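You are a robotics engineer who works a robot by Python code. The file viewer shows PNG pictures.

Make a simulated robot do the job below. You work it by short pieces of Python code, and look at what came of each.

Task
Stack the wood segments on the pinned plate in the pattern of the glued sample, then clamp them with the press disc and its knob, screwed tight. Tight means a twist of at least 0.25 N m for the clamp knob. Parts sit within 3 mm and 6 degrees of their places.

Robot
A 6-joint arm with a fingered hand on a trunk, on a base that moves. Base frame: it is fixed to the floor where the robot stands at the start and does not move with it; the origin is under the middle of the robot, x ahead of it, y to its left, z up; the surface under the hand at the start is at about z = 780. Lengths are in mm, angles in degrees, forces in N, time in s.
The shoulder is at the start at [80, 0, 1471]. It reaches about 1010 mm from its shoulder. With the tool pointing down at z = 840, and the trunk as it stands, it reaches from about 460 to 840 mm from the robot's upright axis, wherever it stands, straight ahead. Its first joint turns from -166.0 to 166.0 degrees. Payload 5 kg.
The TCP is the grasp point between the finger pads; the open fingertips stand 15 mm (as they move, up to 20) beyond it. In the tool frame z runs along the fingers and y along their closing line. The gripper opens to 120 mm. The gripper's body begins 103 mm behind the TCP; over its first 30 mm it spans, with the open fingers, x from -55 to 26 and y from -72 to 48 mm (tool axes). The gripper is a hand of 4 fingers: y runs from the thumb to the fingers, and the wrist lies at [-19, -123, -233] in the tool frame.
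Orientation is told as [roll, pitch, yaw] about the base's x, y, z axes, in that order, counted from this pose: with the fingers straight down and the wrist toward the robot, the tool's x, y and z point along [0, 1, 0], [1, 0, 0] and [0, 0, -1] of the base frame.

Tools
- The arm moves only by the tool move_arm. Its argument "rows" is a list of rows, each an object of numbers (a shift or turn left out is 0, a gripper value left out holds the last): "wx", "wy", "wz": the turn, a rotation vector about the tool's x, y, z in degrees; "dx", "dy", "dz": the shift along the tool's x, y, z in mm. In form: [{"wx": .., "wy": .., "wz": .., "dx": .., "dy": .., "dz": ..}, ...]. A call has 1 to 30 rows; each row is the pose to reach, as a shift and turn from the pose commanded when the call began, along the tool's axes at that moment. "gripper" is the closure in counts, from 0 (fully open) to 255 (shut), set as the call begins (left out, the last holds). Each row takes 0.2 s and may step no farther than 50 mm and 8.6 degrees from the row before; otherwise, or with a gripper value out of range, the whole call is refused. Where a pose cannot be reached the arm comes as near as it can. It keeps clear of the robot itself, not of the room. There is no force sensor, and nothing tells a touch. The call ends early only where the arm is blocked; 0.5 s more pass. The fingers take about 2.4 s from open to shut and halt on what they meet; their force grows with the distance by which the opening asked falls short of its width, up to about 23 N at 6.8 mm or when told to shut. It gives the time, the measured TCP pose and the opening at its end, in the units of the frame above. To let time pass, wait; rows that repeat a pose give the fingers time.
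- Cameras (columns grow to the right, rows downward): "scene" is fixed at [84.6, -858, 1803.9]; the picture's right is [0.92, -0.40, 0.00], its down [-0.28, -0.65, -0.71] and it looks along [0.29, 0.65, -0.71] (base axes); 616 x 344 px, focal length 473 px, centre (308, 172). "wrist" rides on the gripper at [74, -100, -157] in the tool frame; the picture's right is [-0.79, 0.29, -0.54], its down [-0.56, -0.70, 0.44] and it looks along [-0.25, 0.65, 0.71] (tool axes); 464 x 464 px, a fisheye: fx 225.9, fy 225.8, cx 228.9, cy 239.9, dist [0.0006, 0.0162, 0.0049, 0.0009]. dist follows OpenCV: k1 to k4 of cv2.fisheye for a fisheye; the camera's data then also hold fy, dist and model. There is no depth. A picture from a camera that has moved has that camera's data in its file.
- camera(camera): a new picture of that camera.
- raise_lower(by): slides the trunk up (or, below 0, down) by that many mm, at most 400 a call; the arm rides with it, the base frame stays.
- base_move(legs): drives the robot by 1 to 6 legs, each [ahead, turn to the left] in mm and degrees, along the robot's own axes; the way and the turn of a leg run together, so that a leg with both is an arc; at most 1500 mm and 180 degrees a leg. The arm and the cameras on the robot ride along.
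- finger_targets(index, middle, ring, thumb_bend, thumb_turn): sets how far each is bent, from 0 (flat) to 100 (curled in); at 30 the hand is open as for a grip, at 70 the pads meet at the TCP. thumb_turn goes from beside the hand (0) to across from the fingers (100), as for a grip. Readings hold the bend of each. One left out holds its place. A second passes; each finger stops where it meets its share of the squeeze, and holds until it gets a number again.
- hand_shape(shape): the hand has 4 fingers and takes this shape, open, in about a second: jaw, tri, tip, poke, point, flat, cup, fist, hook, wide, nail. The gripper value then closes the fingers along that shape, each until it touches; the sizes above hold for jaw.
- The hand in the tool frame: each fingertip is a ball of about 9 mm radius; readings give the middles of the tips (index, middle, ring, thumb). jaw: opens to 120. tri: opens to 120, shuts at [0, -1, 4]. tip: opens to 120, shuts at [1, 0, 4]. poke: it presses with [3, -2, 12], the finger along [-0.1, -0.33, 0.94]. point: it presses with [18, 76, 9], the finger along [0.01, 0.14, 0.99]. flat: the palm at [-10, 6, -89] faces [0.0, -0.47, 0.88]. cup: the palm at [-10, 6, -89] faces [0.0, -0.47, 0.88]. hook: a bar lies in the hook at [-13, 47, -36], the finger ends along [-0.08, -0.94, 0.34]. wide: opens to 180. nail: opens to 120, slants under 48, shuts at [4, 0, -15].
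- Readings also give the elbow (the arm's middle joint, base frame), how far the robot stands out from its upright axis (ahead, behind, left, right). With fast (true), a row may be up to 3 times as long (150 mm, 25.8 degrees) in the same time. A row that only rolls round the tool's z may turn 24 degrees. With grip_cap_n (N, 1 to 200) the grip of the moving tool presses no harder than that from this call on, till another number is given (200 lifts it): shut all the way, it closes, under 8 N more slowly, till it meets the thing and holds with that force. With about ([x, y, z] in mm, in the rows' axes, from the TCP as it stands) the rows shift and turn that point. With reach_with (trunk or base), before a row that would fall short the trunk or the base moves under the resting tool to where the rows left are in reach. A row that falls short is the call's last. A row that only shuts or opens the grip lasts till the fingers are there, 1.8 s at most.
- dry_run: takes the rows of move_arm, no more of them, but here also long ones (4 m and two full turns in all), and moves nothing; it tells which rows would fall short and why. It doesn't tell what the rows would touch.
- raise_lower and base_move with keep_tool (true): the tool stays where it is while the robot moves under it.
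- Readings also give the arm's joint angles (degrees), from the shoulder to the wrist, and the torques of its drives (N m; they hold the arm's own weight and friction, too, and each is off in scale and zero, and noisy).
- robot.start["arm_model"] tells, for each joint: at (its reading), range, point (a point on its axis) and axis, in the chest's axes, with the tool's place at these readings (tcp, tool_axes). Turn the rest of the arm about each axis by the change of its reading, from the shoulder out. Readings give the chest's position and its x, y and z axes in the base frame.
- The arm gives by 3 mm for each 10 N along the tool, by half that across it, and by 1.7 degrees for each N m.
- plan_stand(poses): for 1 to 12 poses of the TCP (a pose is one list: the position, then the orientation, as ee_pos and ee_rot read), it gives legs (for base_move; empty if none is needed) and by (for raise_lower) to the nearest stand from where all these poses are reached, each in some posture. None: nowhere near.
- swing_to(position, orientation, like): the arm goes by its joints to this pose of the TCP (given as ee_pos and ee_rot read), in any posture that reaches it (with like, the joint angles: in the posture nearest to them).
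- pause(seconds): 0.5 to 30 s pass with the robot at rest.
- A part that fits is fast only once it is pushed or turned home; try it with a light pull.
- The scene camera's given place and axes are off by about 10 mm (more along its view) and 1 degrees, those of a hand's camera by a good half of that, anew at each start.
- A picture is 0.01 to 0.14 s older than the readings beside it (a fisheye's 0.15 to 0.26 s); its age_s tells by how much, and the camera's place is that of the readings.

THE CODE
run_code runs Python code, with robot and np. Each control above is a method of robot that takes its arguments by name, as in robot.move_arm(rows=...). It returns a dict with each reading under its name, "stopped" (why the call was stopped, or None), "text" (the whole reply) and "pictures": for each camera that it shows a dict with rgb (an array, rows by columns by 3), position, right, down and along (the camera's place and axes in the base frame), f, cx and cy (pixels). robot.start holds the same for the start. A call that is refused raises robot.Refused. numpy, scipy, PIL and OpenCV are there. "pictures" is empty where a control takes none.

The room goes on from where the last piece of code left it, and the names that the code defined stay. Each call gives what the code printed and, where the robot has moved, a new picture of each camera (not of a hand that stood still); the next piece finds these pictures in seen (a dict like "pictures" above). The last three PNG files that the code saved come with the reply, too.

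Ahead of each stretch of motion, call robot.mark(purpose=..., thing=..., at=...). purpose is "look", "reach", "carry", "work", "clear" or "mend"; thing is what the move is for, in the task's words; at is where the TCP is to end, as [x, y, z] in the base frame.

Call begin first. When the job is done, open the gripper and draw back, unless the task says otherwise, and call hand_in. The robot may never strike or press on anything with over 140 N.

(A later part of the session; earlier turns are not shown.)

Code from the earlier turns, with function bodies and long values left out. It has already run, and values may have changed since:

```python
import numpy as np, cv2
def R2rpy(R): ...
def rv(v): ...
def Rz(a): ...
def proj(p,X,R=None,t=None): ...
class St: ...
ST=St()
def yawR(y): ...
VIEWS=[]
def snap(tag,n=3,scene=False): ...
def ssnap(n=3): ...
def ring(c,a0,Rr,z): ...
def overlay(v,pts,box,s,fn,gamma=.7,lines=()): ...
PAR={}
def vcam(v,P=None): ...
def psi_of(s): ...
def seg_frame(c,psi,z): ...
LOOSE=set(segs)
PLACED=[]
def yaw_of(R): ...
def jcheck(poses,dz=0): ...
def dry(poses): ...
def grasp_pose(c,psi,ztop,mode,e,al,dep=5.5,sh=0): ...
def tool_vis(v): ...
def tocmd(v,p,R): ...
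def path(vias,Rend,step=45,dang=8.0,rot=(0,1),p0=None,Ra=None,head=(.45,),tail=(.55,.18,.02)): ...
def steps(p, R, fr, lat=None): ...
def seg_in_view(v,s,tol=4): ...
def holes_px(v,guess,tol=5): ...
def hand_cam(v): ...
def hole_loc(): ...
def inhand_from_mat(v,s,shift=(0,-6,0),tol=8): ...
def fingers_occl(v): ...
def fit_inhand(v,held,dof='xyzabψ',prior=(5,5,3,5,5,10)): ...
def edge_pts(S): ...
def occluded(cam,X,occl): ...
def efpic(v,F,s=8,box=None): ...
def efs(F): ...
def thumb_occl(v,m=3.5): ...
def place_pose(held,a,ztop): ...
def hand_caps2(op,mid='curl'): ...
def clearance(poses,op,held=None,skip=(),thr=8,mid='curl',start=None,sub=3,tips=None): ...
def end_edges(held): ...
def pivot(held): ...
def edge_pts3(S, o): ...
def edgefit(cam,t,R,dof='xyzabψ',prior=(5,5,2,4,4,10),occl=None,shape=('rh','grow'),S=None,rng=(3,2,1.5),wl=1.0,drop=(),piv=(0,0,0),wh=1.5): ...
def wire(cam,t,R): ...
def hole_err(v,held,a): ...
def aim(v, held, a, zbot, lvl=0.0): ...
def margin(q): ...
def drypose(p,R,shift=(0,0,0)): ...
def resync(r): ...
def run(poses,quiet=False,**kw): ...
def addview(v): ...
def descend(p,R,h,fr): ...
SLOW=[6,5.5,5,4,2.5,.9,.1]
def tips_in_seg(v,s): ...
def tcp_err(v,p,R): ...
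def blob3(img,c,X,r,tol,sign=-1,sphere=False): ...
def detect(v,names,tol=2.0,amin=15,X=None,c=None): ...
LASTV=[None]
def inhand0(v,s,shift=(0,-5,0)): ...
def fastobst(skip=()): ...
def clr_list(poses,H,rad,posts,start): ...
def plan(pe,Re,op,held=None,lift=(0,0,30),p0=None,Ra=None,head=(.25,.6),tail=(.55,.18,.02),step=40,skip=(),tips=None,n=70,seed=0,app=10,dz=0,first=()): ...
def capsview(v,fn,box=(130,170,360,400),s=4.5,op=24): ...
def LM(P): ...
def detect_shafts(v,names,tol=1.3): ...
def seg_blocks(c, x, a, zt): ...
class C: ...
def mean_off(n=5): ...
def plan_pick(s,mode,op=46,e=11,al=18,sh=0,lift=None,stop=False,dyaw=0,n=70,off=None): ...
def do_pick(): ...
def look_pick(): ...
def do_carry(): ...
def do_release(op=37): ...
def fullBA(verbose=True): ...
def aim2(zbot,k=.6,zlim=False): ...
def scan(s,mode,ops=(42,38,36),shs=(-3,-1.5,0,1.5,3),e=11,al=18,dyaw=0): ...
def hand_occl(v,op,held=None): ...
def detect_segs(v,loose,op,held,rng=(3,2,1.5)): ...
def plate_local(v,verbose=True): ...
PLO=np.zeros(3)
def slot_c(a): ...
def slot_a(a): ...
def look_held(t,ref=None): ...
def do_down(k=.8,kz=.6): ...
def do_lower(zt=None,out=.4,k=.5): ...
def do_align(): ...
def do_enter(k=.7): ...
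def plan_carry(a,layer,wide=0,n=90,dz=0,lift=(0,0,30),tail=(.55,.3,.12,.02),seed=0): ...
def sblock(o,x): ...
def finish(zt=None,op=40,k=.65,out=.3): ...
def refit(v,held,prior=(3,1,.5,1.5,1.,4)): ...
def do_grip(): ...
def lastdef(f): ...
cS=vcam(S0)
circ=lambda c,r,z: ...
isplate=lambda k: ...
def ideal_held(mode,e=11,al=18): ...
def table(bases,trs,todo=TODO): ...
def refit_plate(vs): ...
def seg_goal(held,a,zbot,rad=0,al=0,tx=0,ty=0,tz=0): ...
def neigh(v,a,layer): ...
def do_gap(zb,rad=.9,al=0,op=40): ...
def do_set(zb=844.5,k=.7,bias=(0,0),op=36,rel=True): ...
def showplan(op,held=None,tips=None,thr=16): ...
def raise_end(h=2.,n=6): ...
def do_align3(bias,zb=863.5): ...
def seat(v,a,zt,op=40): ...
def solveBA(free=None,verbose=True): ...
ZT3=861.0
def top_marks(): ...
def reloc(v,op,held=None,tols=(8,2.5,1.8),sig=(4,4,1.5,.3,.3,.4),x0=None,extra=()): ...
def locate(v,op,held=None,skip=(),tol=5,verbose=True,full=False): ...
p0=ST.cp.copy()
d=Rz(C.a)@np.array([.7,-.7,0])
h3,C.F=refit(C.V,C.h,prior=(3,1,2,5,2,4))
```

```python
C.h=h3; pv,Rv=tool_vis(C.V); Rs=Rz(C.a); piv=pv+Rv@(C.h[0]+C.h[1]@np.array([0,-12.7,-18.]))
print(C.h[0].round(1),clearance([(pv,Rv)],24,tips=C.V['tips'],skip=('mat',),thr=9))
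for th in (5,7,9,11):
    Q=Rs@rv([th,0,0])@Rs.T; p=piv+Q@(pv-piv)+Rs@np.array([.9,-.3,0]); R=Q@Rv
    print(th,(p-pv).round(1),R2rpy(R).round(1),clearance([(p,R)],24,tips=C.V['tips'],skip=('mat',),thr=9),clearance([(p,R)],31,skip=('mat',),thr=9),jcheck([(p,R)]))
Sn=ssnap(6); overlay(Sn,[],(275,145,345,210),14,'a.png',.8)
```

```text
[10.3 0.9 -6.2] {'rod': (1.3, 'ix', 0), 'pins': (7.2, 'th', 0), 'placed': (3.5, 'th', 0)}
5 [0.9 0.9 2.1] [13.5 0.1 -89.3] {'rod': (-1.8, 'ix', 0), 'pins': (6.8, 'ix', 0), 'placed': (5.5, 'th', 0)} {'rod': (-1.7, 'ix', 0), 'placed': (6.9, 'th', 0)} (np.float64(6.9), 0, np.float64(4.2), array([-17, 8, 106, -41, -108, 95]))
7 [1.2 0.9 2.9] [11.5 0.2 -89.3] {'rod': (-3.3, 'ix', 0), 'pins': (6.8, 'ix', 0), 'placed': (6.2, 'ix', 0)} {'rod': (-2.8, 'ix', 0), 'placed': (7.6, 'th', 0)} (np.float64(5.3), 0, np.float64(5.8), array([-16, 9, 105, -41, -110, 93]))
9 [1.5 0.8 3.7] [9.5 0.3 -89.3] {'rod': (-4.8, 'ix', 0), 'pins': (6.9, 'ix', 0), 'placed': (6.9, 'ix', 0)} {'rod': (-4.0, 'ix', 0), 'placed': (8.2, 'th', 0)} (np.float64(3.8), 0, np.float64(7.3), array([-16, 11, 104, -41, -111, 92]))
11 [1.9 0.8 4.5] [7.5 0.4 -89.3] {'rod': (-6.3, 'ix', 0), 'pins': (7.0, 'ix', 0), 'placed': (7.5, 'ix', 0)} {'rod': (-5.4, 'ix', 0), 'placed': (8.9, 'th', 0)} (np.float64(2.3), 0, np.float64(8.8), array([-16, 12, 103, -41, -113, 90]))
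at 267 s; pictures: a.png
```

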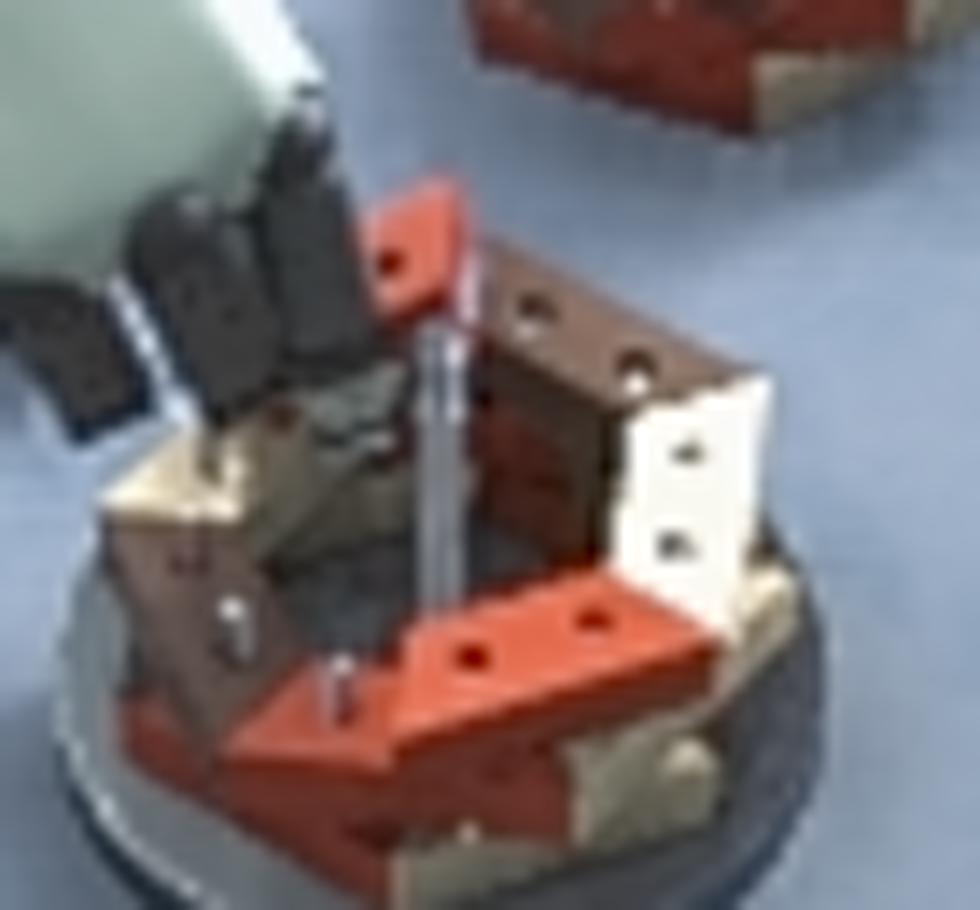

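```python
do_release(31)
```

```text
t 268.1 pos [445.7, -0.1, 857.1] rot [18.4, -0.1, -89.2] cmd [446 0.5 858.4] [18.1 -0 -89.1] open 31.4 stop None
   tips [[1.4, 24.7, 4.7], [-11.0, -5.0, -58.9], [-33.0, -7.1, -69.9], [0.0, -26.1, 2.7]] q [-17.4, 5.4, 0.0, 107.9, -42.1, -103.8, 98.9] chest z 1374.5
rel_r6_131 {'c5a': [-0.1, -0.0], 'c5b': [0.2, 0.1], 't0': [0.1, -0.1], 't1': [-0.1, 0.2], 't10': [-0.0, 0.2], 't11': [-0.2, -0.2], 't9': [-0.2, -0.5], 't3': [0.2, 0.1]} 
   dv [-0.88 2.32 0.09 0.01 0.05 0.05] tool [444.8 -0.5 857.1] [18.4 -0.2 -89.2]
at 268 s; pictures: scene, wrist, c.png
```

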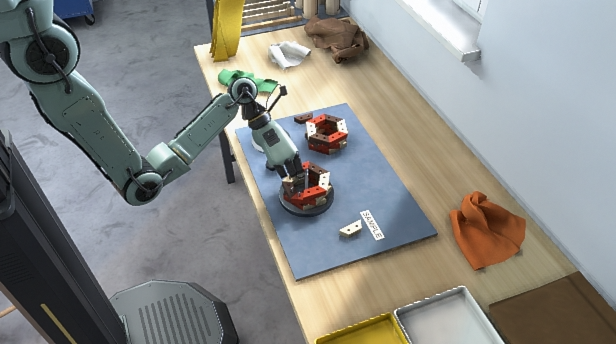

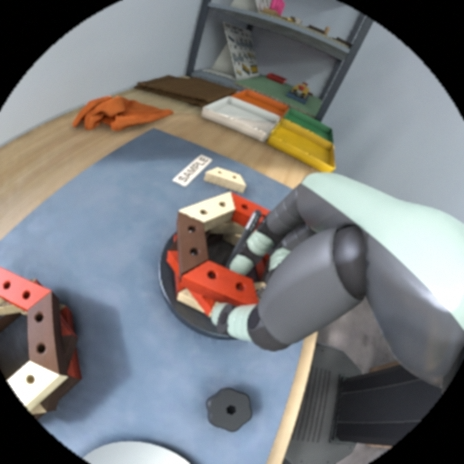

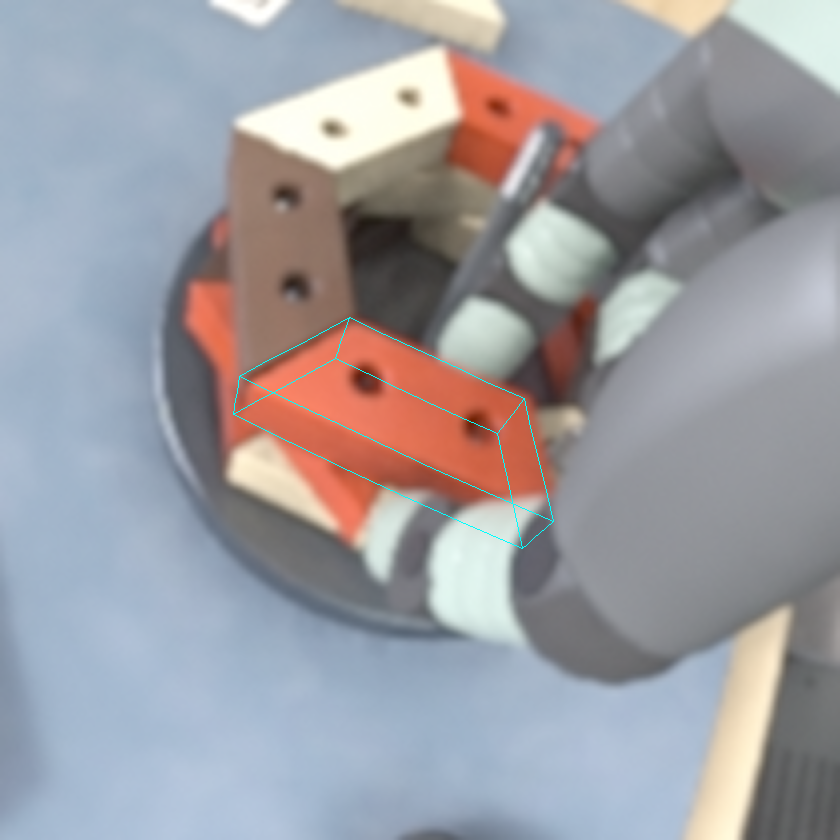

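```python
v=snap('rel_r6_%d'%len(VIEWS),n=6); PL_=PLACED.pop(); locate(v,31,C.h); PLACED.append(PL_); c=vcam(v); C.V=v
for z0 in (861,864,867):
    t,R=seg_frame(slot_c(C.a),C.a,z0); F=edgefit(c,t,R,'xyzabψ',prior=(1,1,5,5,4,4),occl=hand_occl(v,31),rng=(3,2,1.5)); print(z0,F['t'].round(1),efs(F))
efpic(v,F,10).save('a.png')
overlay(v,[],(150,190,290,330),9,'b.png',.8,lines=wire(c,*seg_frame(slot_c(C.a),C.a,861)))
Sn=ssnap(6); overlay(Sn,[],(275,145,345,210),14,'c.png',.8,lines=wire(cS,*seg_frame(slot_c(C.a),C.a,861))[::3]+wire(cS,*seg_frame(slot_c(slot_a(28)),slot_a(28),861))[::3])
```

```text
rel_r6_132 {'c5a': [-0.1, -0.0], 'c5b': [0.2, 0.0], 't0': [0.1, -0.0], 't1': [-0.0, 0.4], 't10': [0.0, 0.2], 't11': [-0.2, -0.2], 't9': [-0.1, -0.5]} 
   dv [-0.73 2.01 -0.27 -0.02 0.05 0.01] tool [444.9 -0.8 856.8] [18.4 -0.2 -89.2]
861 [455.4 -1.4 860.3] d [-0.27 0.87 -0.72 1.75 0.55 1.46] ex {'rh': 0.24, 'grow': -0.07} res {0: 0.06, 1: -0.06, 2: -0.15, 3: 0.18, 4: -0.02, 5: -0.03, 6: -0.1} rms 0.16 n 129
864 [455.4 -1.4 860.4] d [-0.23 0.86 -3.64 1.73 0.52 1.48] ex {'rh': 0.24, 'grow': -0.08} res {0: 0.06, 1: -0.06, 2: -0.15, 3: 0.19, 4: -0.02, 5: -0.03, 6: -0.08} rms 0.16 n 130
867 [455.4 -1.4 860.3] d [-0.24 0.86 -6.65 1.77 0.62 1.45] ex {'rh': 0.24, 'grow': -0.09} res {0: 0.06, 1: -0.06, 2: -0.14, 3: 0.18, 4: -0.02, 5: -0.03, 6: -0.11} rms 0.16 n 129
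at 268 s; pictures: a.png, b.png, c.png
```

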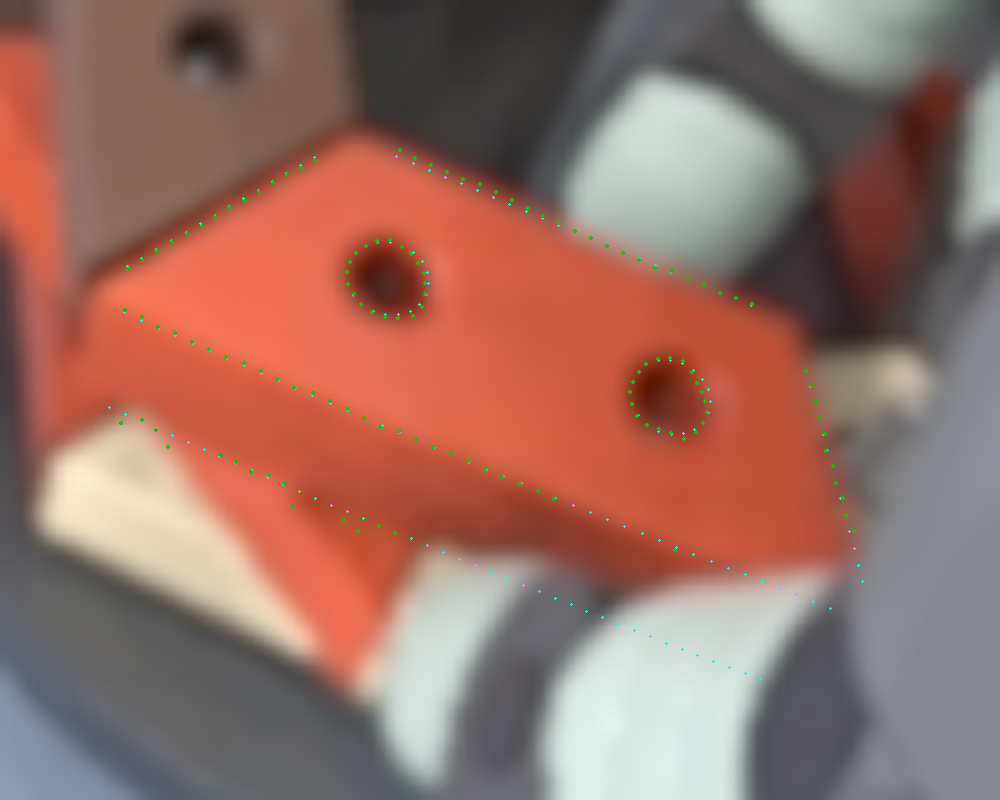

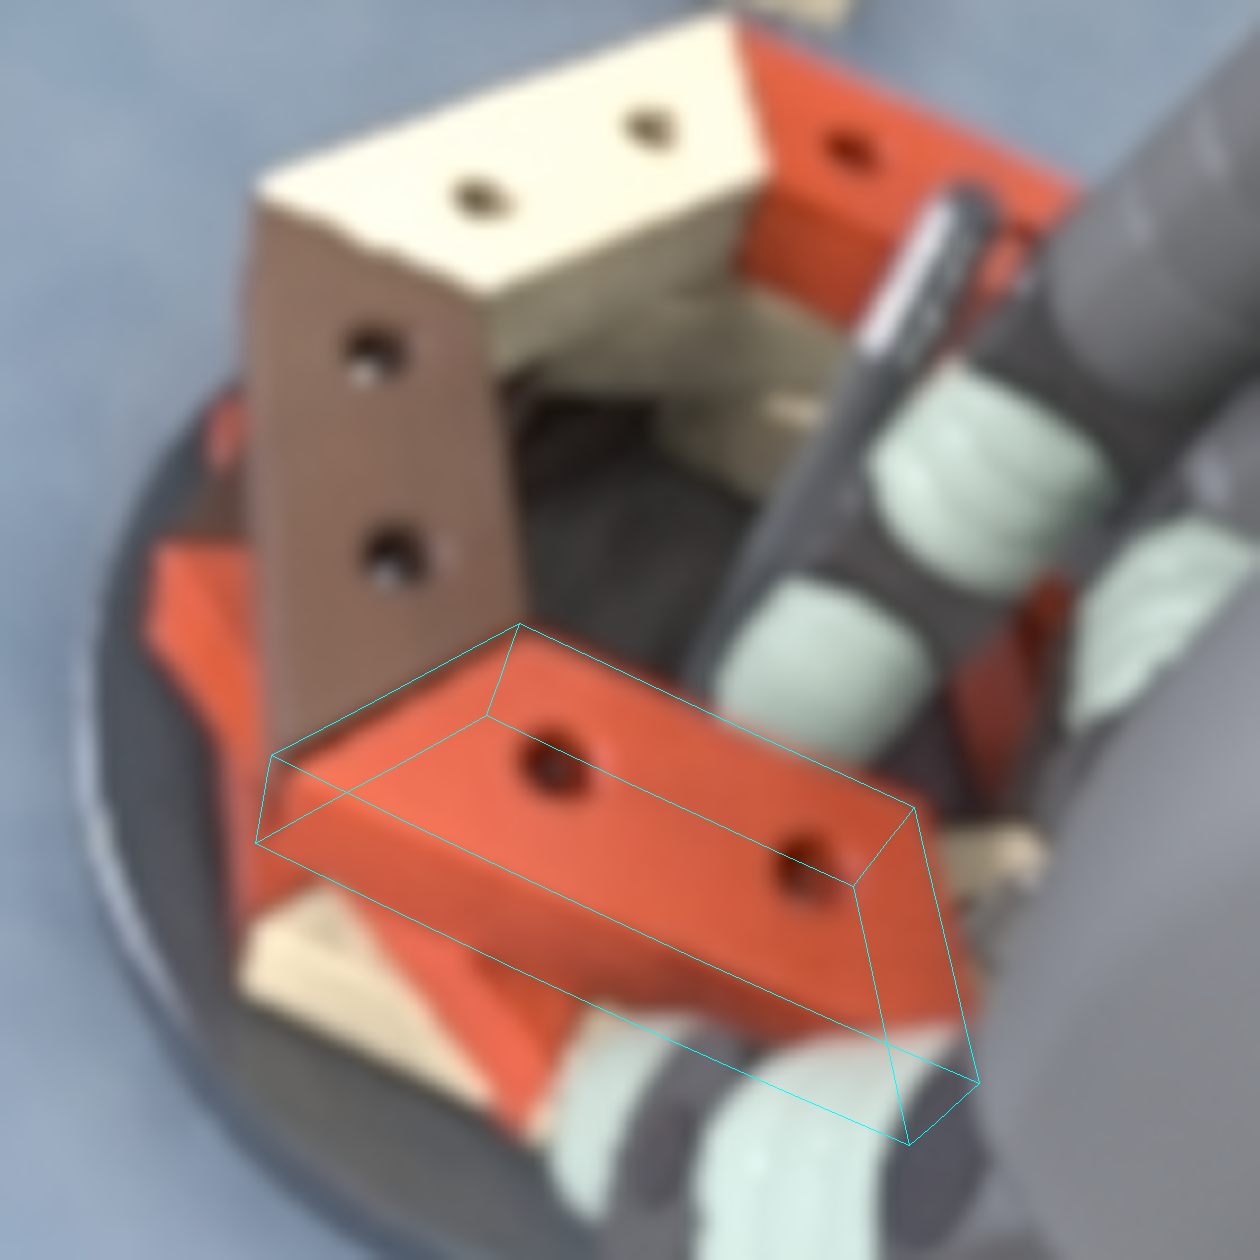

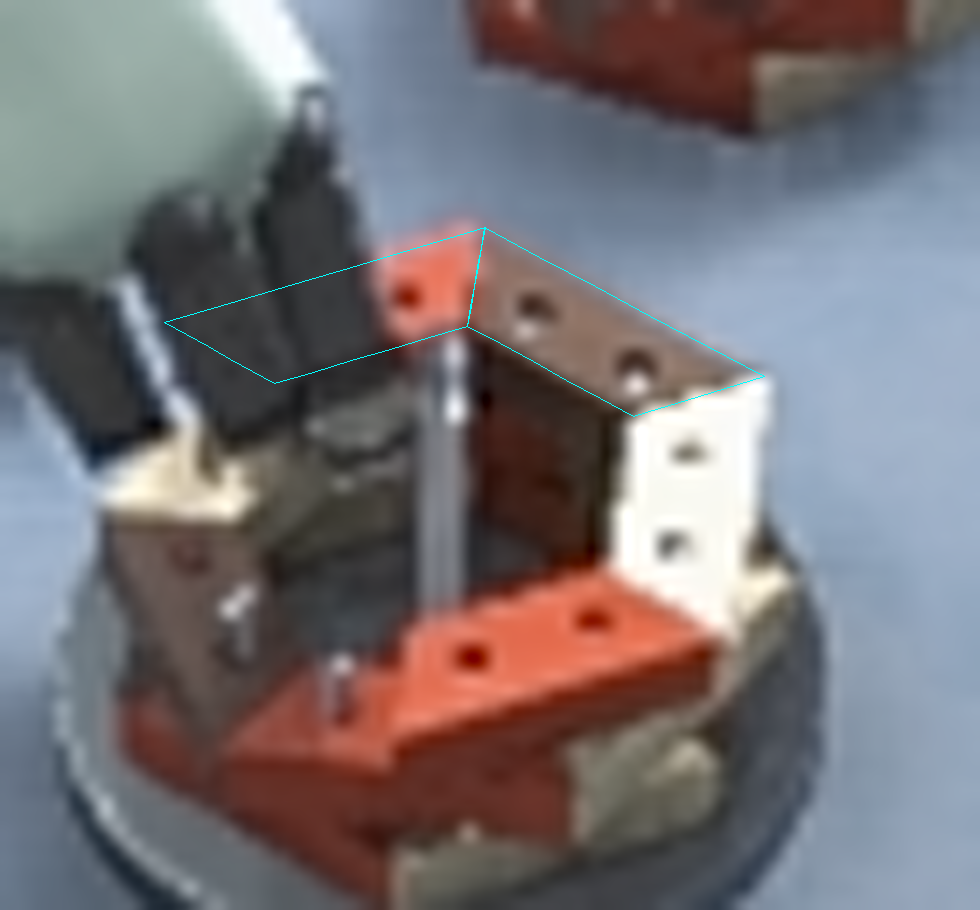

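```python
def plan_pick2(s,mode,op,e,al,sh,first,lift,stop=True,n=150,off=None,h=24):
    C.s,C.mode,C.op=s,mode,op
    C.p,C.R=grasp_pose(PAR[s],psi_of(s),PAR['g'][0],mode,e,al,sh=sh); d,Q=mean_off(6) if off is None else off; C.pc,C.Rc=C.p+d,C.R@Q
    pre=[(ST.cp+np.array(f),ST.cR) for f in first]
    ps=pre+plan(C.pc+[0,0,h],C.Rc,op,lift=np.array(lift,float),p0=pre[-1][0],head=(.5,.7),tail=(.55,.25,.08,.01) if stop else (.6,.3),n=n,app=14)
    if not stop: ps+=descend(C.pc,C.Rc,h,SLOW)
    print('   at grasp',clearance([(C.p+[0,0,k],C.R) for k in(16,8,0)],op,thr=12,skip=('mat',)),'rows',len(ps),jcheck(ps),dry(ps)[:60].split('\n')[0]); C.ps=ps
sx=-yawR(yaw_of(ST.cR))[:,0]
print(mean_off(6)[0])
plan_pick2('c5','F',44,12,18,0,[sx*3+[0,0,3],sx*5+[0,0,13]],sx*4+[0,0,32],n=250); showplan(44,thr=25)
d=np.mean([tool_vis(v)[0]-v['cp'] for v in VIEWS[-2:]],0)
print([clearance([(p+d,R)],44,thr=25,skip=('mat',)) for p,R in C.ps[:7]])
```

```text
[1.72 1.64 0.2]
   plan rows 13 clear [3 8 23 47 39 32 23 26 35 24 19 17 17] joints (np.float64(4.4), 1, np.float64(6.2), array([14, 10, 98, -29, -79, 73]))
   at grasp {'c5': (8.6, 'th', 2)} rows 15 (np.float64(4.4), 3, np.float64(6.2), array([14, 10, 98, -29, -79, 73])) every row is in reach
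[[443.0, 0.0, 861.0], [441.0, 0.0, 871.0], [440.0, 0.0, 891.0], [428.0, -8.0, 912.0], [407.0, -34.0, 921.0], [398.0, -67.0, 924.0], [408.0, -100.0, 917.0], [422.0, -130.0, 905.0], [439.0, -158.0, 891.0], [457.0, -183.0, 875.0], [477.0, -203.0, 856.0], [491.0, -213.0, 841.0], [497.0, -216.0, 834.0], [499.0, -217.0, 831.0], [499.0, -217.0, 831.0]]
{'rod': (-0.9, 'ix', 0), 'pins': (12.5, 'ring', 0), 'placed': (9.2, 'th', 1), 'c5': (16.5, 'th', 14)}
[{'rod': (1.0, 'ix', 0), 'pins': (15.0, 'ring', 0), 'placed': (9.3, 'th', 0)}, {'rod': (2.9, 'ix', 0), 'pins': (18.7, 'ix', 0), 'placed': (10.2, 'th', 0)}, {'rod': (4.3, 'ix', 0), 'placed': (22.8, 'th', 0)}, {'rod': (15.0, 'ix', 0)}, {}, {}, {}]
at 268 s; pictures: scene, wrist
```

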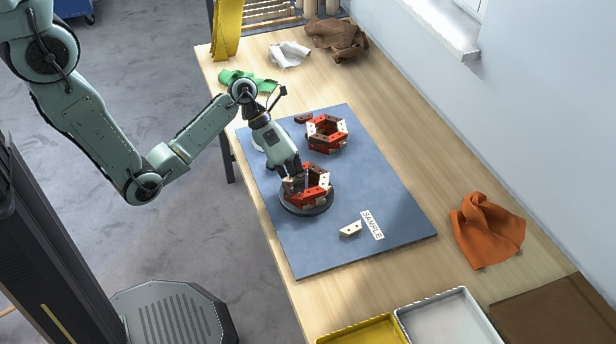

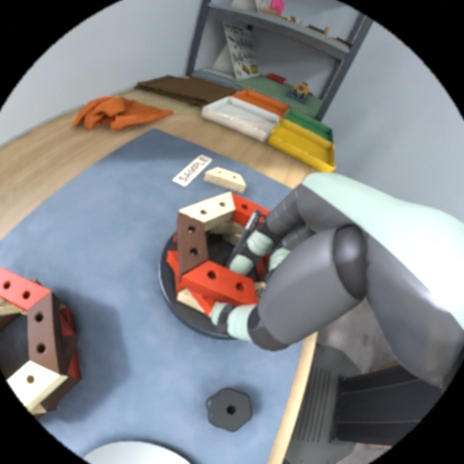

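```python
C.ps[0]=(ST.cp+sx*5.5+[0,0,2],ST.cR); C.ps[1]=(ST.cp+sx*8.5+[0,0,13],ST.cR); C.ps[2]=(C.ps[2][0]+sx*5,C.ps[2][1])
cl=[clearance([(p+d,R)],42,thr=25,skip=('mat',)) for p,R in C.ps[:5]]; print(cl, dry(C.ps)[:25])
C.op=42
if min(min([x[0] for x in c_.values()]+[99]) for c_ in cl)>2.5: do_pick()
```

```text
[{'rod': (3.6, 'ix', 0), 'pins': (14.9, 'ring', 0), 'placed': (8.1, 'th', 0)}, {'rod': (6.4, 'ix', 0), 'pins': (15.7, 'ix', 0), 'placed': (9.1, 'th', 0)}, {'rod': (9.1, 'ix', 0), 'placed': (22.0, 'th', 0)}, {'rod': (15.4, 'ix', 0)}, {}] every row is in reach
fin
t 271.6 pos [498.3, -216.2, 829.0] rot [17.8, 0.0, -82.6] cmd [499.3 -216.9 831.2] [17.7 0.1 -82.5] open 40.3 stop None
   tips [[0.5, 30.4, 4.8], [-11.0, -5.1, -55.9], [-33.0, -8.3, -66.0], [-0.4, -30.7, 3.3]] q [14.1, 9.3, 0.0, 98.4, -28.7, -78.7, 72.8] chest z 1374.5
at_c5_133 {} 
   dv [0 0 -0 0 0 0] tool [499.2 -217.8 830.4] [18 -0 -82.5]
   {} [[-30.6, 10.0, 17.5], [30.5, 11.6, 18.7]] tcp err (x,y,up) [1.7 -0.5 23.5] rot [-0 0 0.3]
at 272 s; pictures: scene, wrist
```

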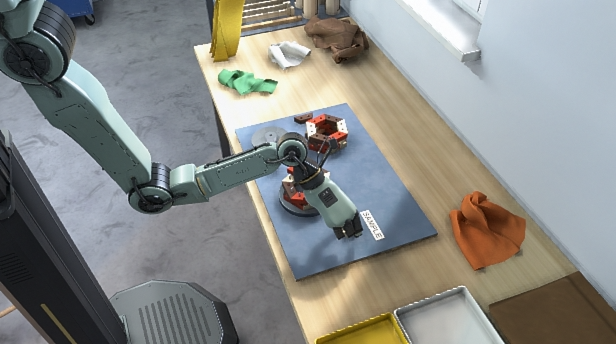

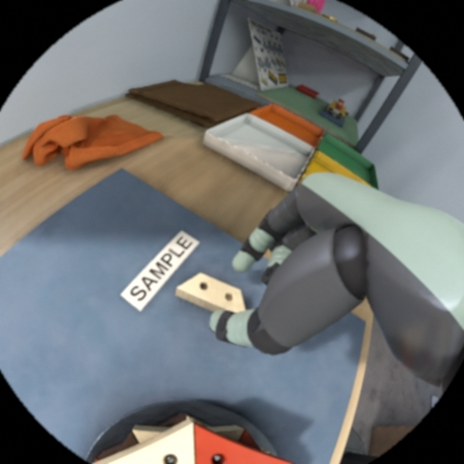

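```python
def by_outline(v,s,op):
    key='v_'+v['tag']; t,R=seg_frame(PAR[s],psi_of(s),PAR['g'][0])
    for it in range(2):
        F=edgefit(vcam(v),t,R,'xyψ',prior=(9,9,3,1,1,9),occl=hand_occl(v,op),rng=(4,2.5,1.5)); PAR[key][:2]-=(F['t']-t)[:2]
        if it==0: print('   outline',efs(F))
    return F
F=by_outline(C.V,'c5',40); efpic(C.V,F,8).save('a.png'); print(tips_in_seg(C.V,'c5'),tcp_err(C.V,C.p,C.R))
```

```text
outline d [-1.21 -0.88 0 0 0 -0.47] ex {'rh': 0.17, 'grow': 0.23} res {0: 0.01, 1: -0.25, 2: -0.12, 3: 0.21, 4: 0.07, 5: -0.17, 6: 0.31} rms 0.16 n 129
[[-29.4, 10.9, 17.5], [31.7, 12.5, 18.7]] tcp err (x,y,up) [0.8 -1.7 23.5] rot [-0 0 0.3]
at 272 s; pictures: a.png
```

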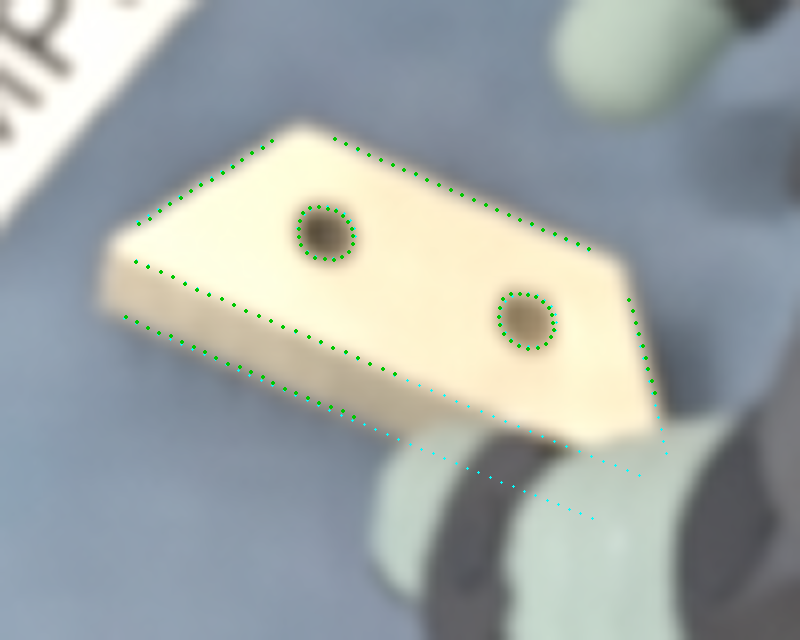

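```python
pc,Rc=tocmd(C.V,C.p,C.R); pc[:2]=ST.cp[:2]+.8*(pc-ST.cp)[:2]; run(steps(pc,Rc,[3,5,5,5,3.5,1.3,.2],lat=1))
C.V=snap('at_c5_%d'%len(VIEWS)); locate(C.V,40,skip=('c5',)); by_outline(C.V,'c5',40); print(tips_in_seg(C.V,'c5'),tcp_err(C.V,C.p,C.R))
pv,Rv=tool_vis(C.V)
if np.abs(pv-C.p).max()<3.2:
    do_grip(); plan_carry(148,3,wide=2,n=300,lift=(0,0,30)); raise_end(3); showplan(24,C.held,C.V['tips'],20)
```

```text
t 273.2 pos [498.1, -217.6, 808.1] rot [17.9, 0.0, -83.0] cmd [498.8 -218.3 807.7] [17.7 0.1 -82.9] open 40.1 stop None
   tips [[0.5, 30.4, 4.8], [-11.0, -5.1, -55.9], [-33.0, -8.3, -66.0], [-0.4, -30.7, 3.3]] q [14.2, 8.9, 0.0, 95.3, -29.2, -75.7, 74.9] chest z 1374.5
at_c5_134 {} 
   dv [0 0 -0 0 0 0] tool [496.9 -218.8 807.1] [17.8 -0 -82.9]
   outline d [0.16 0.13 0 0 0 -0.09] ex {'rh': 0.08, 'grow': 0.09} res {0: 0.03, 1: -0.12, 2: -0.15, 3: 0.26, 4: -0.13, 5: -0.01, 6: 0.57} rms 0.20 n 153
[[-31.5, 12.5, -5.8], [29.6, 13.7, -4.7]] tcp err (x,y,up) [-0.6 0.4 0.2] rot [-0.1 0.1 -0.1]
t 273.9 pos [498.1, -217.5, 808.2] rot [18.0, 0.0, -83.1] cmd [498.8 -218.3 807.7] [17.7 0.1 -82.9] open 27.3 stop None
   tips [[2.6, 21.4, 4.8], [-11.0, -5.1, -55.9], [-33.0, -8.3, -66.0], [1.2, -24.3, 4.2]] q [14.2, 8.9, 0.0, 95.3, -29.2, -75.8, 74.9] chest z 1374.5
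t 274.8 pos [498.0, -217.6, 807.9] rot [17.9, 0.0, -83.1] cmd [498.8 -218.3 807.7] [17.7 0.1 -82.9] open 19.7 stop None
   tips [[2.3, 15.4, 5.3], [-10.9, -3.7, -60.2], [-33.0, -8.0, -70.4], [-0.3, -21.4, 3.4]] q [14.2, 8.9, 0.0, 95.3, -29.2, -75.8, 74.9] chest z 1374.4
grip_c5_135 {} 
   dv [0 0 -0 0 0 0] tool [496.9 -218.9 807] [17.8 0 -82.9]
   dz 0.16
   hole dist 25.08 turn 2.4 in hand [13.8 -2.8 2.9] 
    planar d [0.05 0.89 0 0 0 -1.31] ex {'rh': 0.31, 'grow': 0.2} res {0: -0.05, 1: -0.3, 2: -0.19, 3: 0.19, 4: 0.05, 5: -0.09, 6: 0.67} rms 0.23 n 124 
    free d [-0.11 0.07 0.09 2.28 2.41 -1.12] ex {'rh': 0.23, 'grow': 0.08} res {0: 0.07, 1: -0.33, 2: -0.11, 3: -0.04, 4: -0.03, 5: 0.03, 6: 0.06} rms 0.14 n 123
   plan rows 12 clear [48 55 56 45 24 23 25 23 16 9 6 5] joints (np.float64(12.8), 8, np.float64(8.6), array([9, -8, 128, -2, -79, 30]))
   every row is in reach
   down [(872, {}), (860.5, {'placed': (4.2, 'ix', 0)})]
[[499.0, -218.0, 818.0], [498.0, -218.0, 842.0], [481.0, -205.0, 869.0], [459.0, -187.0, 887.0], [436.0, -162.0, 898.0], [417.0, -133.0, 903.0], [401.0, -102.0, 907.0], [398.0, -68.0, 906.0], [403.0, -50.0, 896.0], [407.0, -41.0, 889.0], [409.0, -38.0, 886.0], [410.0, -37.0, 886.0]]
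{'rod': (7.6, 'ix', 11), 'pins': (10.1, 'seg', 11), 'placed': (8.3, 'seg', 11)}
at 275 s; pictures: scene, wrist, a.png
```

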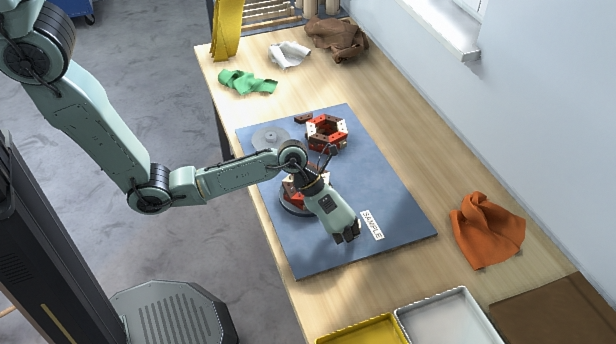

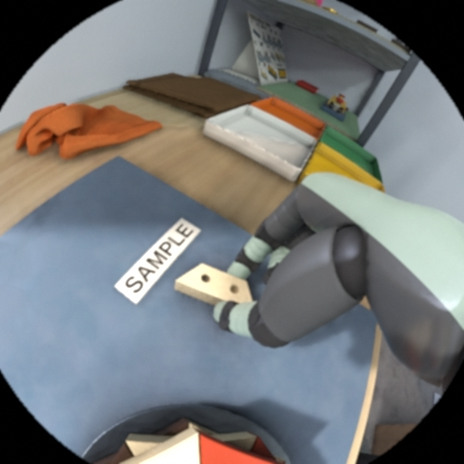

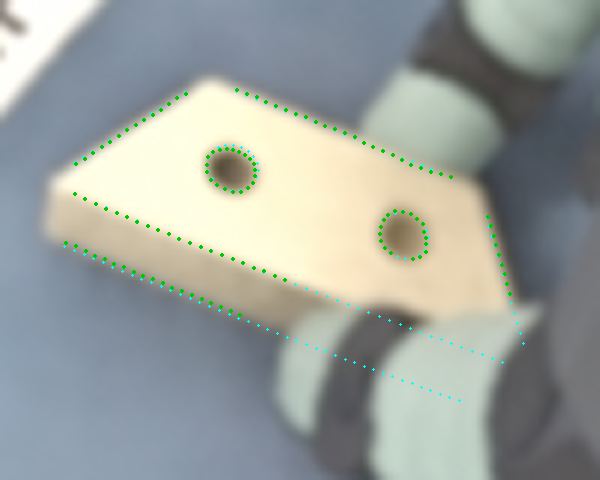

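```python
PLO[:]=0
def look_held(t,ref=None):
    C.V=snap('%s_%s_%d'%(t,C.s,len(VIEWS)),n=4); locate(C.V,24,C.held); C.a=slot_a(C.a)
    C.h,C.F=refit(C.V,C.held if ref is None else ref); C.e,C.zb=hole_err(C.V,C.h,C.a)
    C.offs.append(C.V['cp']-tool_vis(C.V)[0])
def pic3(fn='a.png'):
    v=C.V; c=vcam(v); X=LM(PAR); L=[proj(c,np.array([X['rodt'],X['rodb']]))]
    for a,zt,s in PLACED[12:]: L+=wire(c,*seg_frame(slot_c(a),a,ZT3))[::3]
    overlay(v,[proj(c,x) for x in ring(PAR['pl'],PAR['pl'][2],49.07,ZT3)],(130,170,310,350),7,fn,.8,lines=L)
do_carry(); neigh(C.V,C.a,3); pic3(); efpic(C.V,C.F,8).save('b.png')
```

```text
t 277.5 pos [409.2, -37.6, 884.4] rot [17.4, 0.0, -33.2] cmd [409.6 -37.2 885.9] [17.5 0.1 -33.3] open 19.1 stop None
   tips [[2.2, 15.9, 4.5], [-11.0, -2.3, -69.8], [-34.4, -5.6, -77.9], [0.6, -21.7, 4.1]] q [8.6, -8.3, 0.0, 128.0, -2.0, -79.4, 30.2] chest z 1374.5
pp_c5_136 {'b1b': [0.0, -0.1], 's1': [-0.0, -0.0], 's2': [-0.1, 0.0], 's3': [-0.1, 0.1], 's4': [-0.1, 0.1], 's5': [0.1, -0.0], 's6': [0.1, -0.0], 's7': [-0.1, 0.1], 's8': [0.1, -0.0], 's9': [-0.1, 0.2], 's10': [-0.1, 0.1], 's11': [0.0, -0.2], 's12': [-0.0, -0.3], 'knob': [0.0, 0.0], 't0': [0.5, 0.5], 't1': [0.1, 0.4], 't10': [0.0, 0.0], 't11': [0.0, -0.3], 'rd_850': -0.0, 'rd_865': 0.3} 
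   dv [-1.69 1.4 -0.79 0.22 0.1 -0.41] tool [407.5 -37.9 883.3] [17.4 0.1 -33.5]
    d [-0.59 -0.53 0.02 1.11 0.77 -0.05] ex {'rh': -0.07, 'grow': 0.2} res {0: 0.06, 1: -0.21, 2: -0.2, 3: 0.14, 4: -0.11, 5: 0.04, 6: 0.01} rms 0.15 n 126
   hole err (radial,along) [[-0.24, 1.84], [-0.17, 1.83]] world [-0.8 -1.66] bottom z [866.2 866.8] rot [1.5 0.7 -0.1] act-cmd [-2.1 -0.7 -2.6]
   neighbour r6 side -1 intrudes (outer,inner) [0.69 0.25] d [-0.01 0.29 0 0 0 0.9] ex {} res {2: -0.34, 3: 0.52, 4: -0.33, 5: -0.3, 7: 0.18} rms 0.38 n 58
at 277 s; pictures: scene, wrist, a.png, b.png
```

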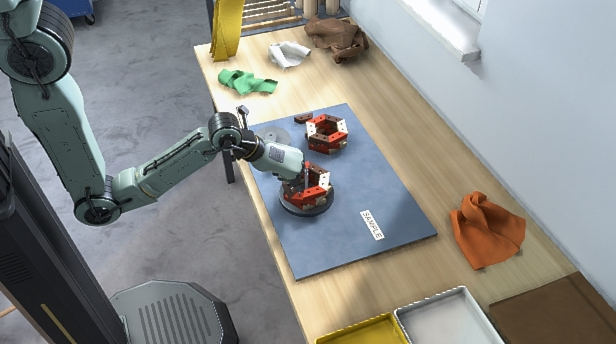

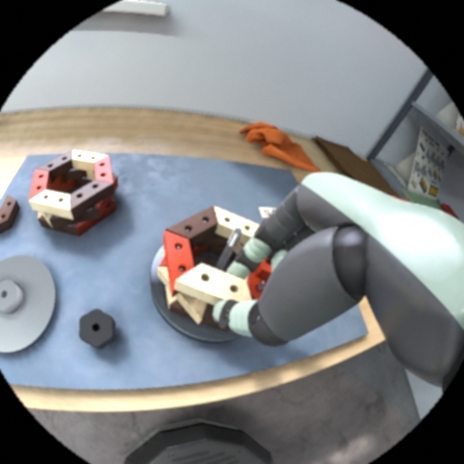

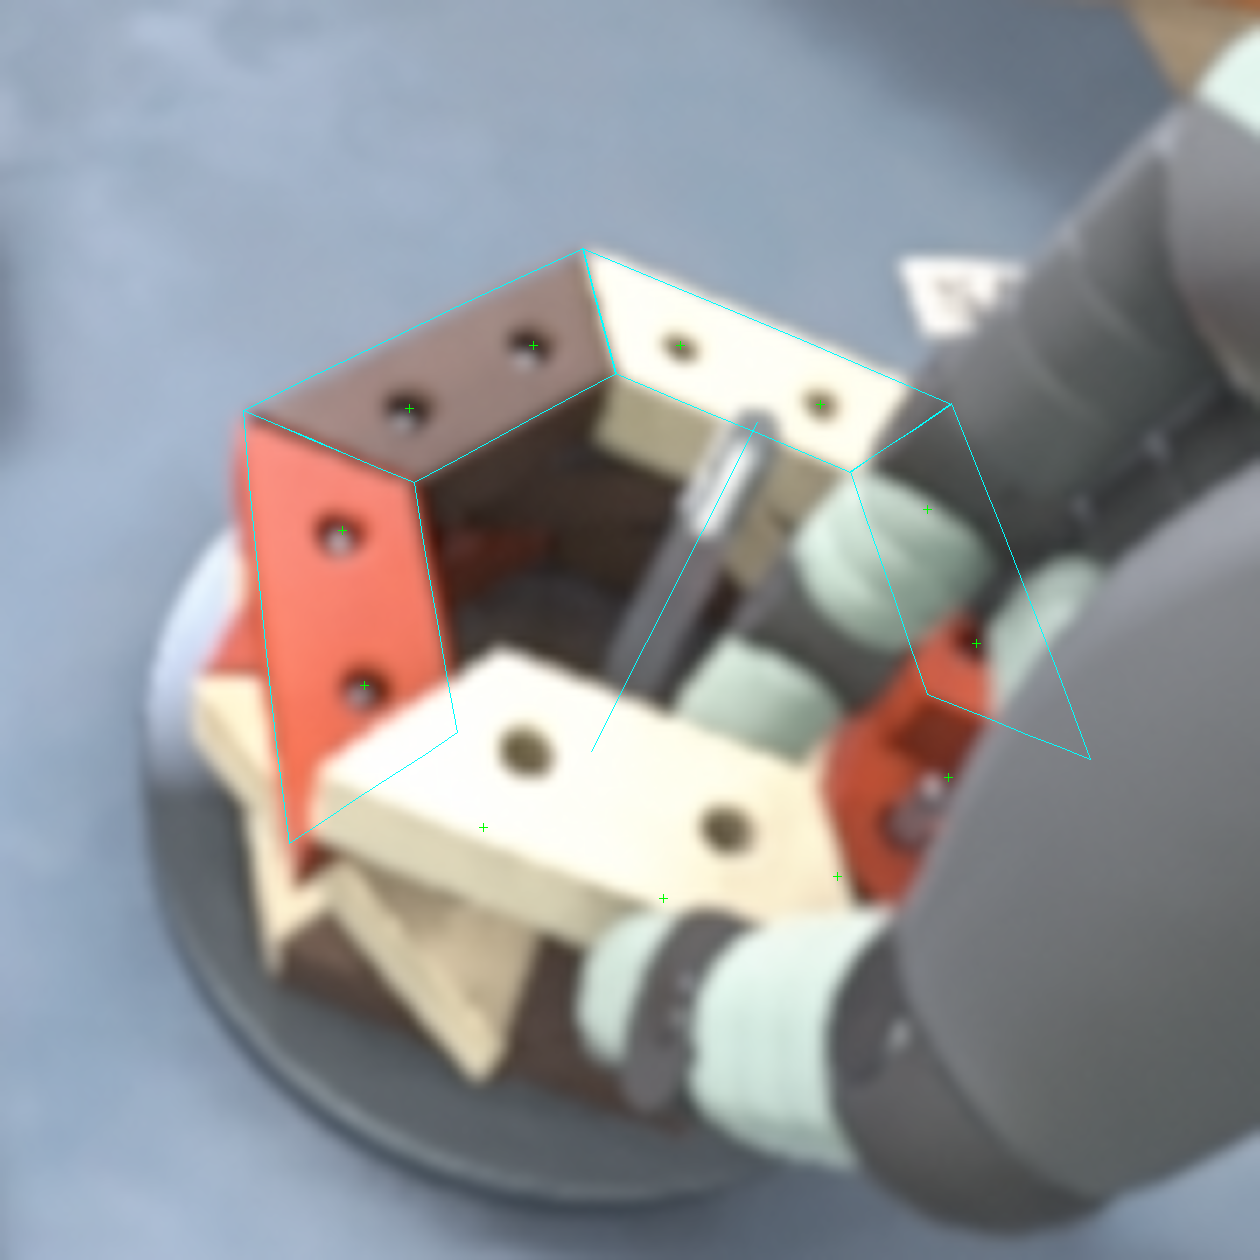

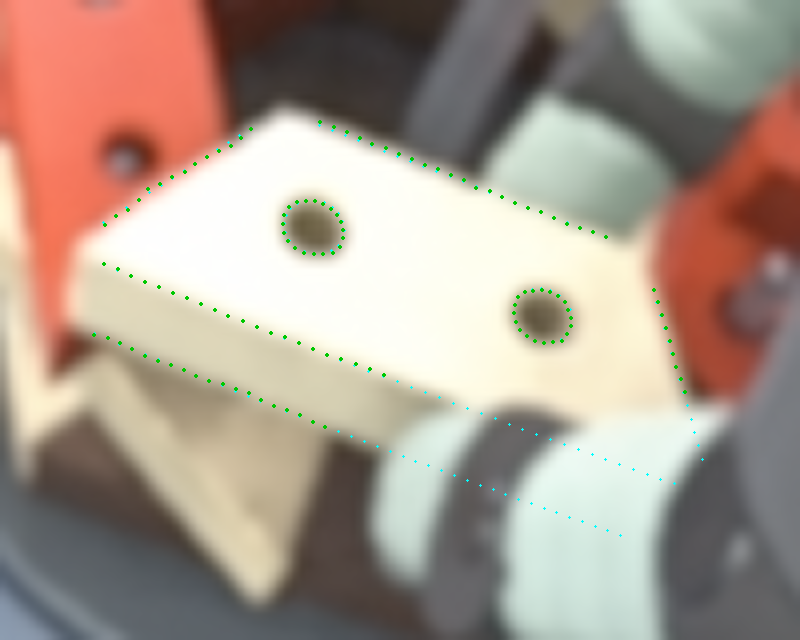

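```python
def nudge(rad,al,zb,fr,lat=1,k=.85,turn=True):
    pc,Rc=aim(C.V,C.h,C.a,zb); pc=pc+Rz(C.a)@np.array([rad,al,0]); pc[:2]=ST.cp[:2]+k*(pc-ST.cp)[:2]; print('   corr',(pc-ST.cp).round(1))
    run(steps(pc,Rc if turn else ST.cR,fr,lat=lat),quiet=True)
nudge(.1,1.7,858.3,[2,3,2,1,.05]); look_held('pp2',C.h); pic3()
```

```text
corr [-0.1 0.2 -8.2]
pp2_c5_137 {'b1b': [-0.1, 0.1], 's1': [0.1, -0.0], 's2': [-0.1, 0.1], 's3': [-0.1, 0.1], 's4': [-0.1, 0.2], 's5': [0.1, -0.2], 's6': [0.1, -0.1], 's7': [0.0, 0.1], 's8': [0.1, 0.1], 's9': [0.1, 0.1], 's10': [-0.1, 0.1], 's11': [0.1, -0.3], 's12': [-0.1, -0.2], 'knob': [-0.0, -0.0], 't0': [0.5, -0.0], 't1': [-0.6, 0.3], 't10': [0.1, -0.3], 't11': [-0.0, -0.2], 't2': [1.1, 0.3], 't3': [-0.4, 0.3], 'rd_850': 0.3, 'rd_865': 0.1} 
   dv [-0.73 2.35 -0.09 0.05 0.06 0.08] tool [408.3 -37.3 876.3] [17.5 -0 -33.1]
    d [-0.2 0.29 0.09 0.02 0.05 -1.26] ex {'rh': 0.02, 'grow': 0.2} res {0: 0.05, 1: -0.23, 2: -0.25, 3: 0.09, 4: -0.03, 5: 0.01, 6: -0.08} rms 0.12 n 125
   hole err (radial,along) [[-1.15, 1.15], [-0.68, 1.13]] world [0.17 -1.45] bottom z [859.3 859.9] rot [1.4 0.9 -1.1] act-cmd [-1.2 -0.3 -1.4]
at 279 s; pictures: scene, wrist, a.png
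```

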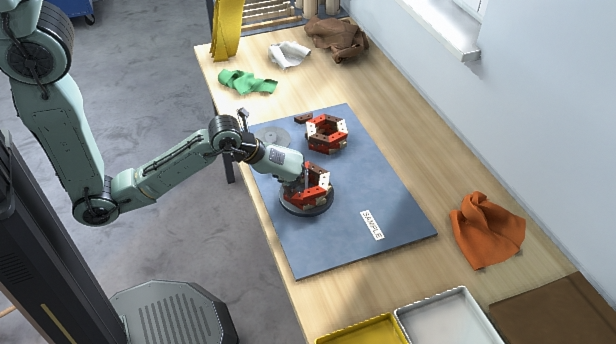

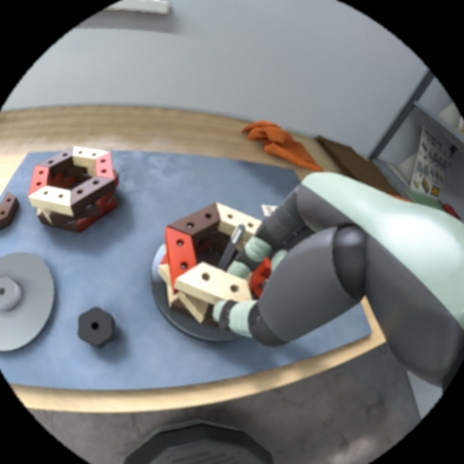

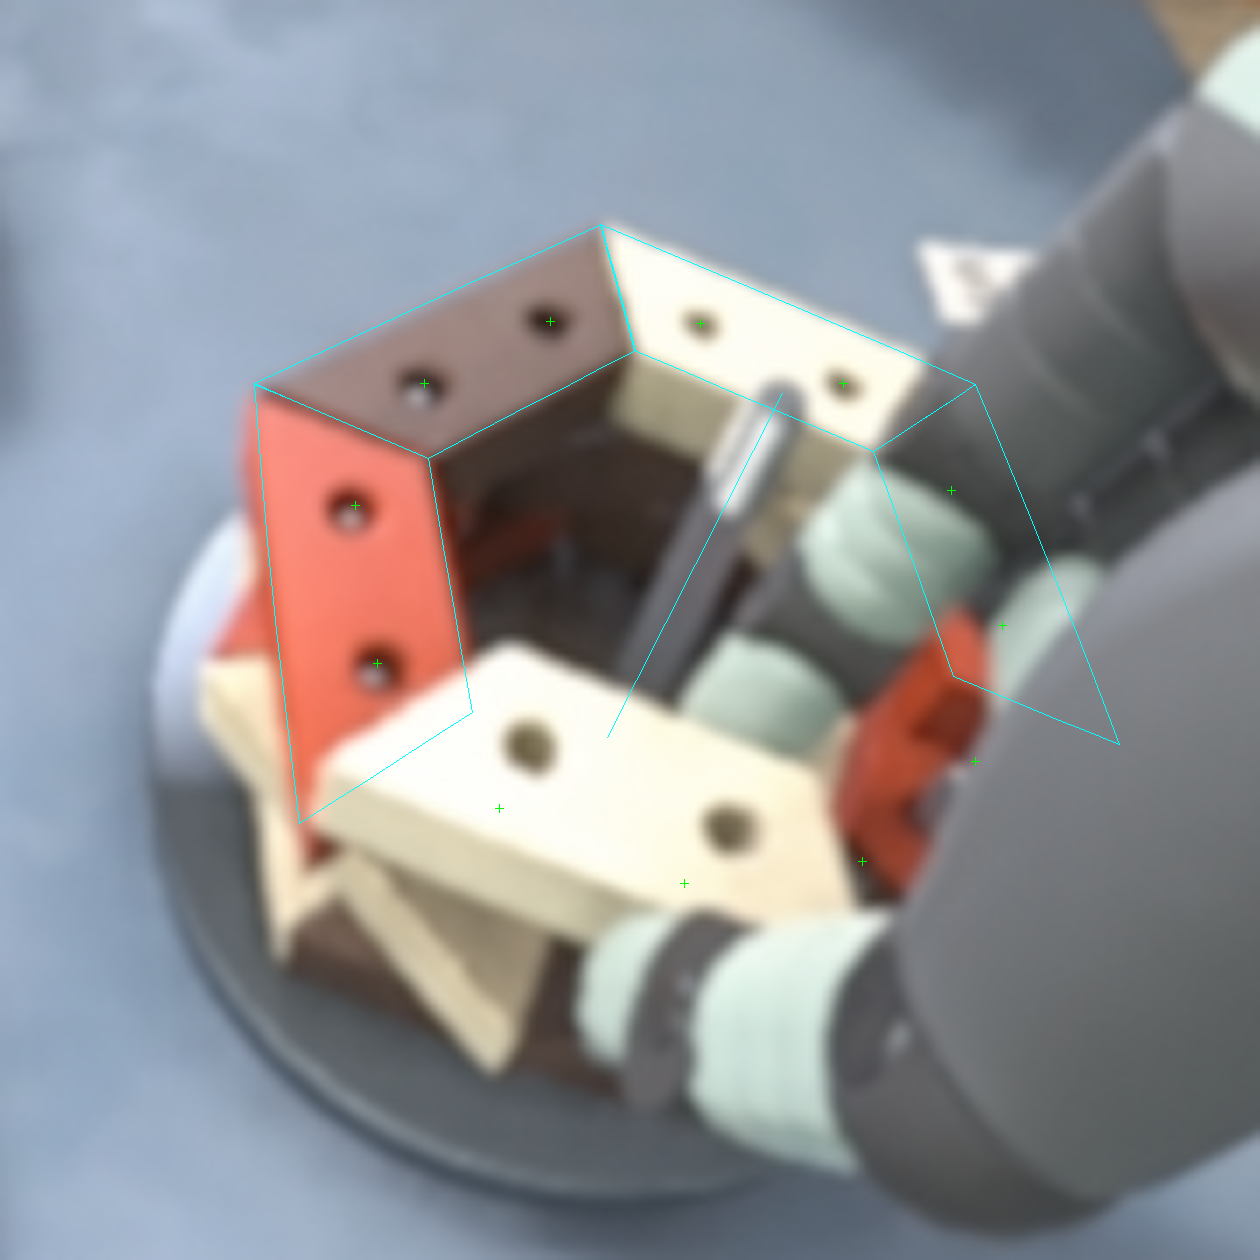

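```python
nudge(.3,.7,852,[.2,1.3,2,2,1.5,.05],k=.9); look_held('in',C.h); pic3()
```

```text
corr [-0.5 0.8 -7.6]
in_c5_138 {'b1b': [-0.1, 0.0], 's1': [0.0, -0.0], 's2': [-0.0, 0.0], 's3': [-0.2, 0.1], 's4': [-0.2, 0.1], 's5': [0.2, -0.1], 's6': [0.2, -0.1], 's7': [0.0, 0.0], 's8': [0.0, 0.1], 's9': [-0.1, 0.2], 's10': [-0.1, 0.1], 's11': [0.0, -0.2], 's12': [0.1, -0.2], 'knob': [-0.0, -0.0], 't0': [0.5, -0.1], 't1': [0.2, 0.1], 't10': [0.1, -0.2], 't11': [-0.0, -0.1], 't2': [1.2, 0.3], 't3': [-1.0, -0.1], 'rd_850': 0.2} 
   dv [0.3 -0.09 0.58 0.07 0.03 0.13] tool [407.7 -37.2 869.1] [17.5 0.1 -32.1]
    d [0.04 -0.06 0.04 0.08 0.09 -0.86] ex {'rh': -0.02, 'grow': 0.21} res {0: 0.08, 1: -0.18, 2: -0.24, 3: 0.1, 4: -0.01, 5: -0.01, 6: -0.1} rms 0.13 n 124
   hole err (radial,along) [[-0.52, 1.41], [-0.1, 1.4]] world [-0.48 -1.35] bottom z [852.1 852.8] rot [1.5 0.8 -0.9] act-cmd [-1.2 -1.1 -1]
at 280 s; pictures: scene, wrist, a.png
```

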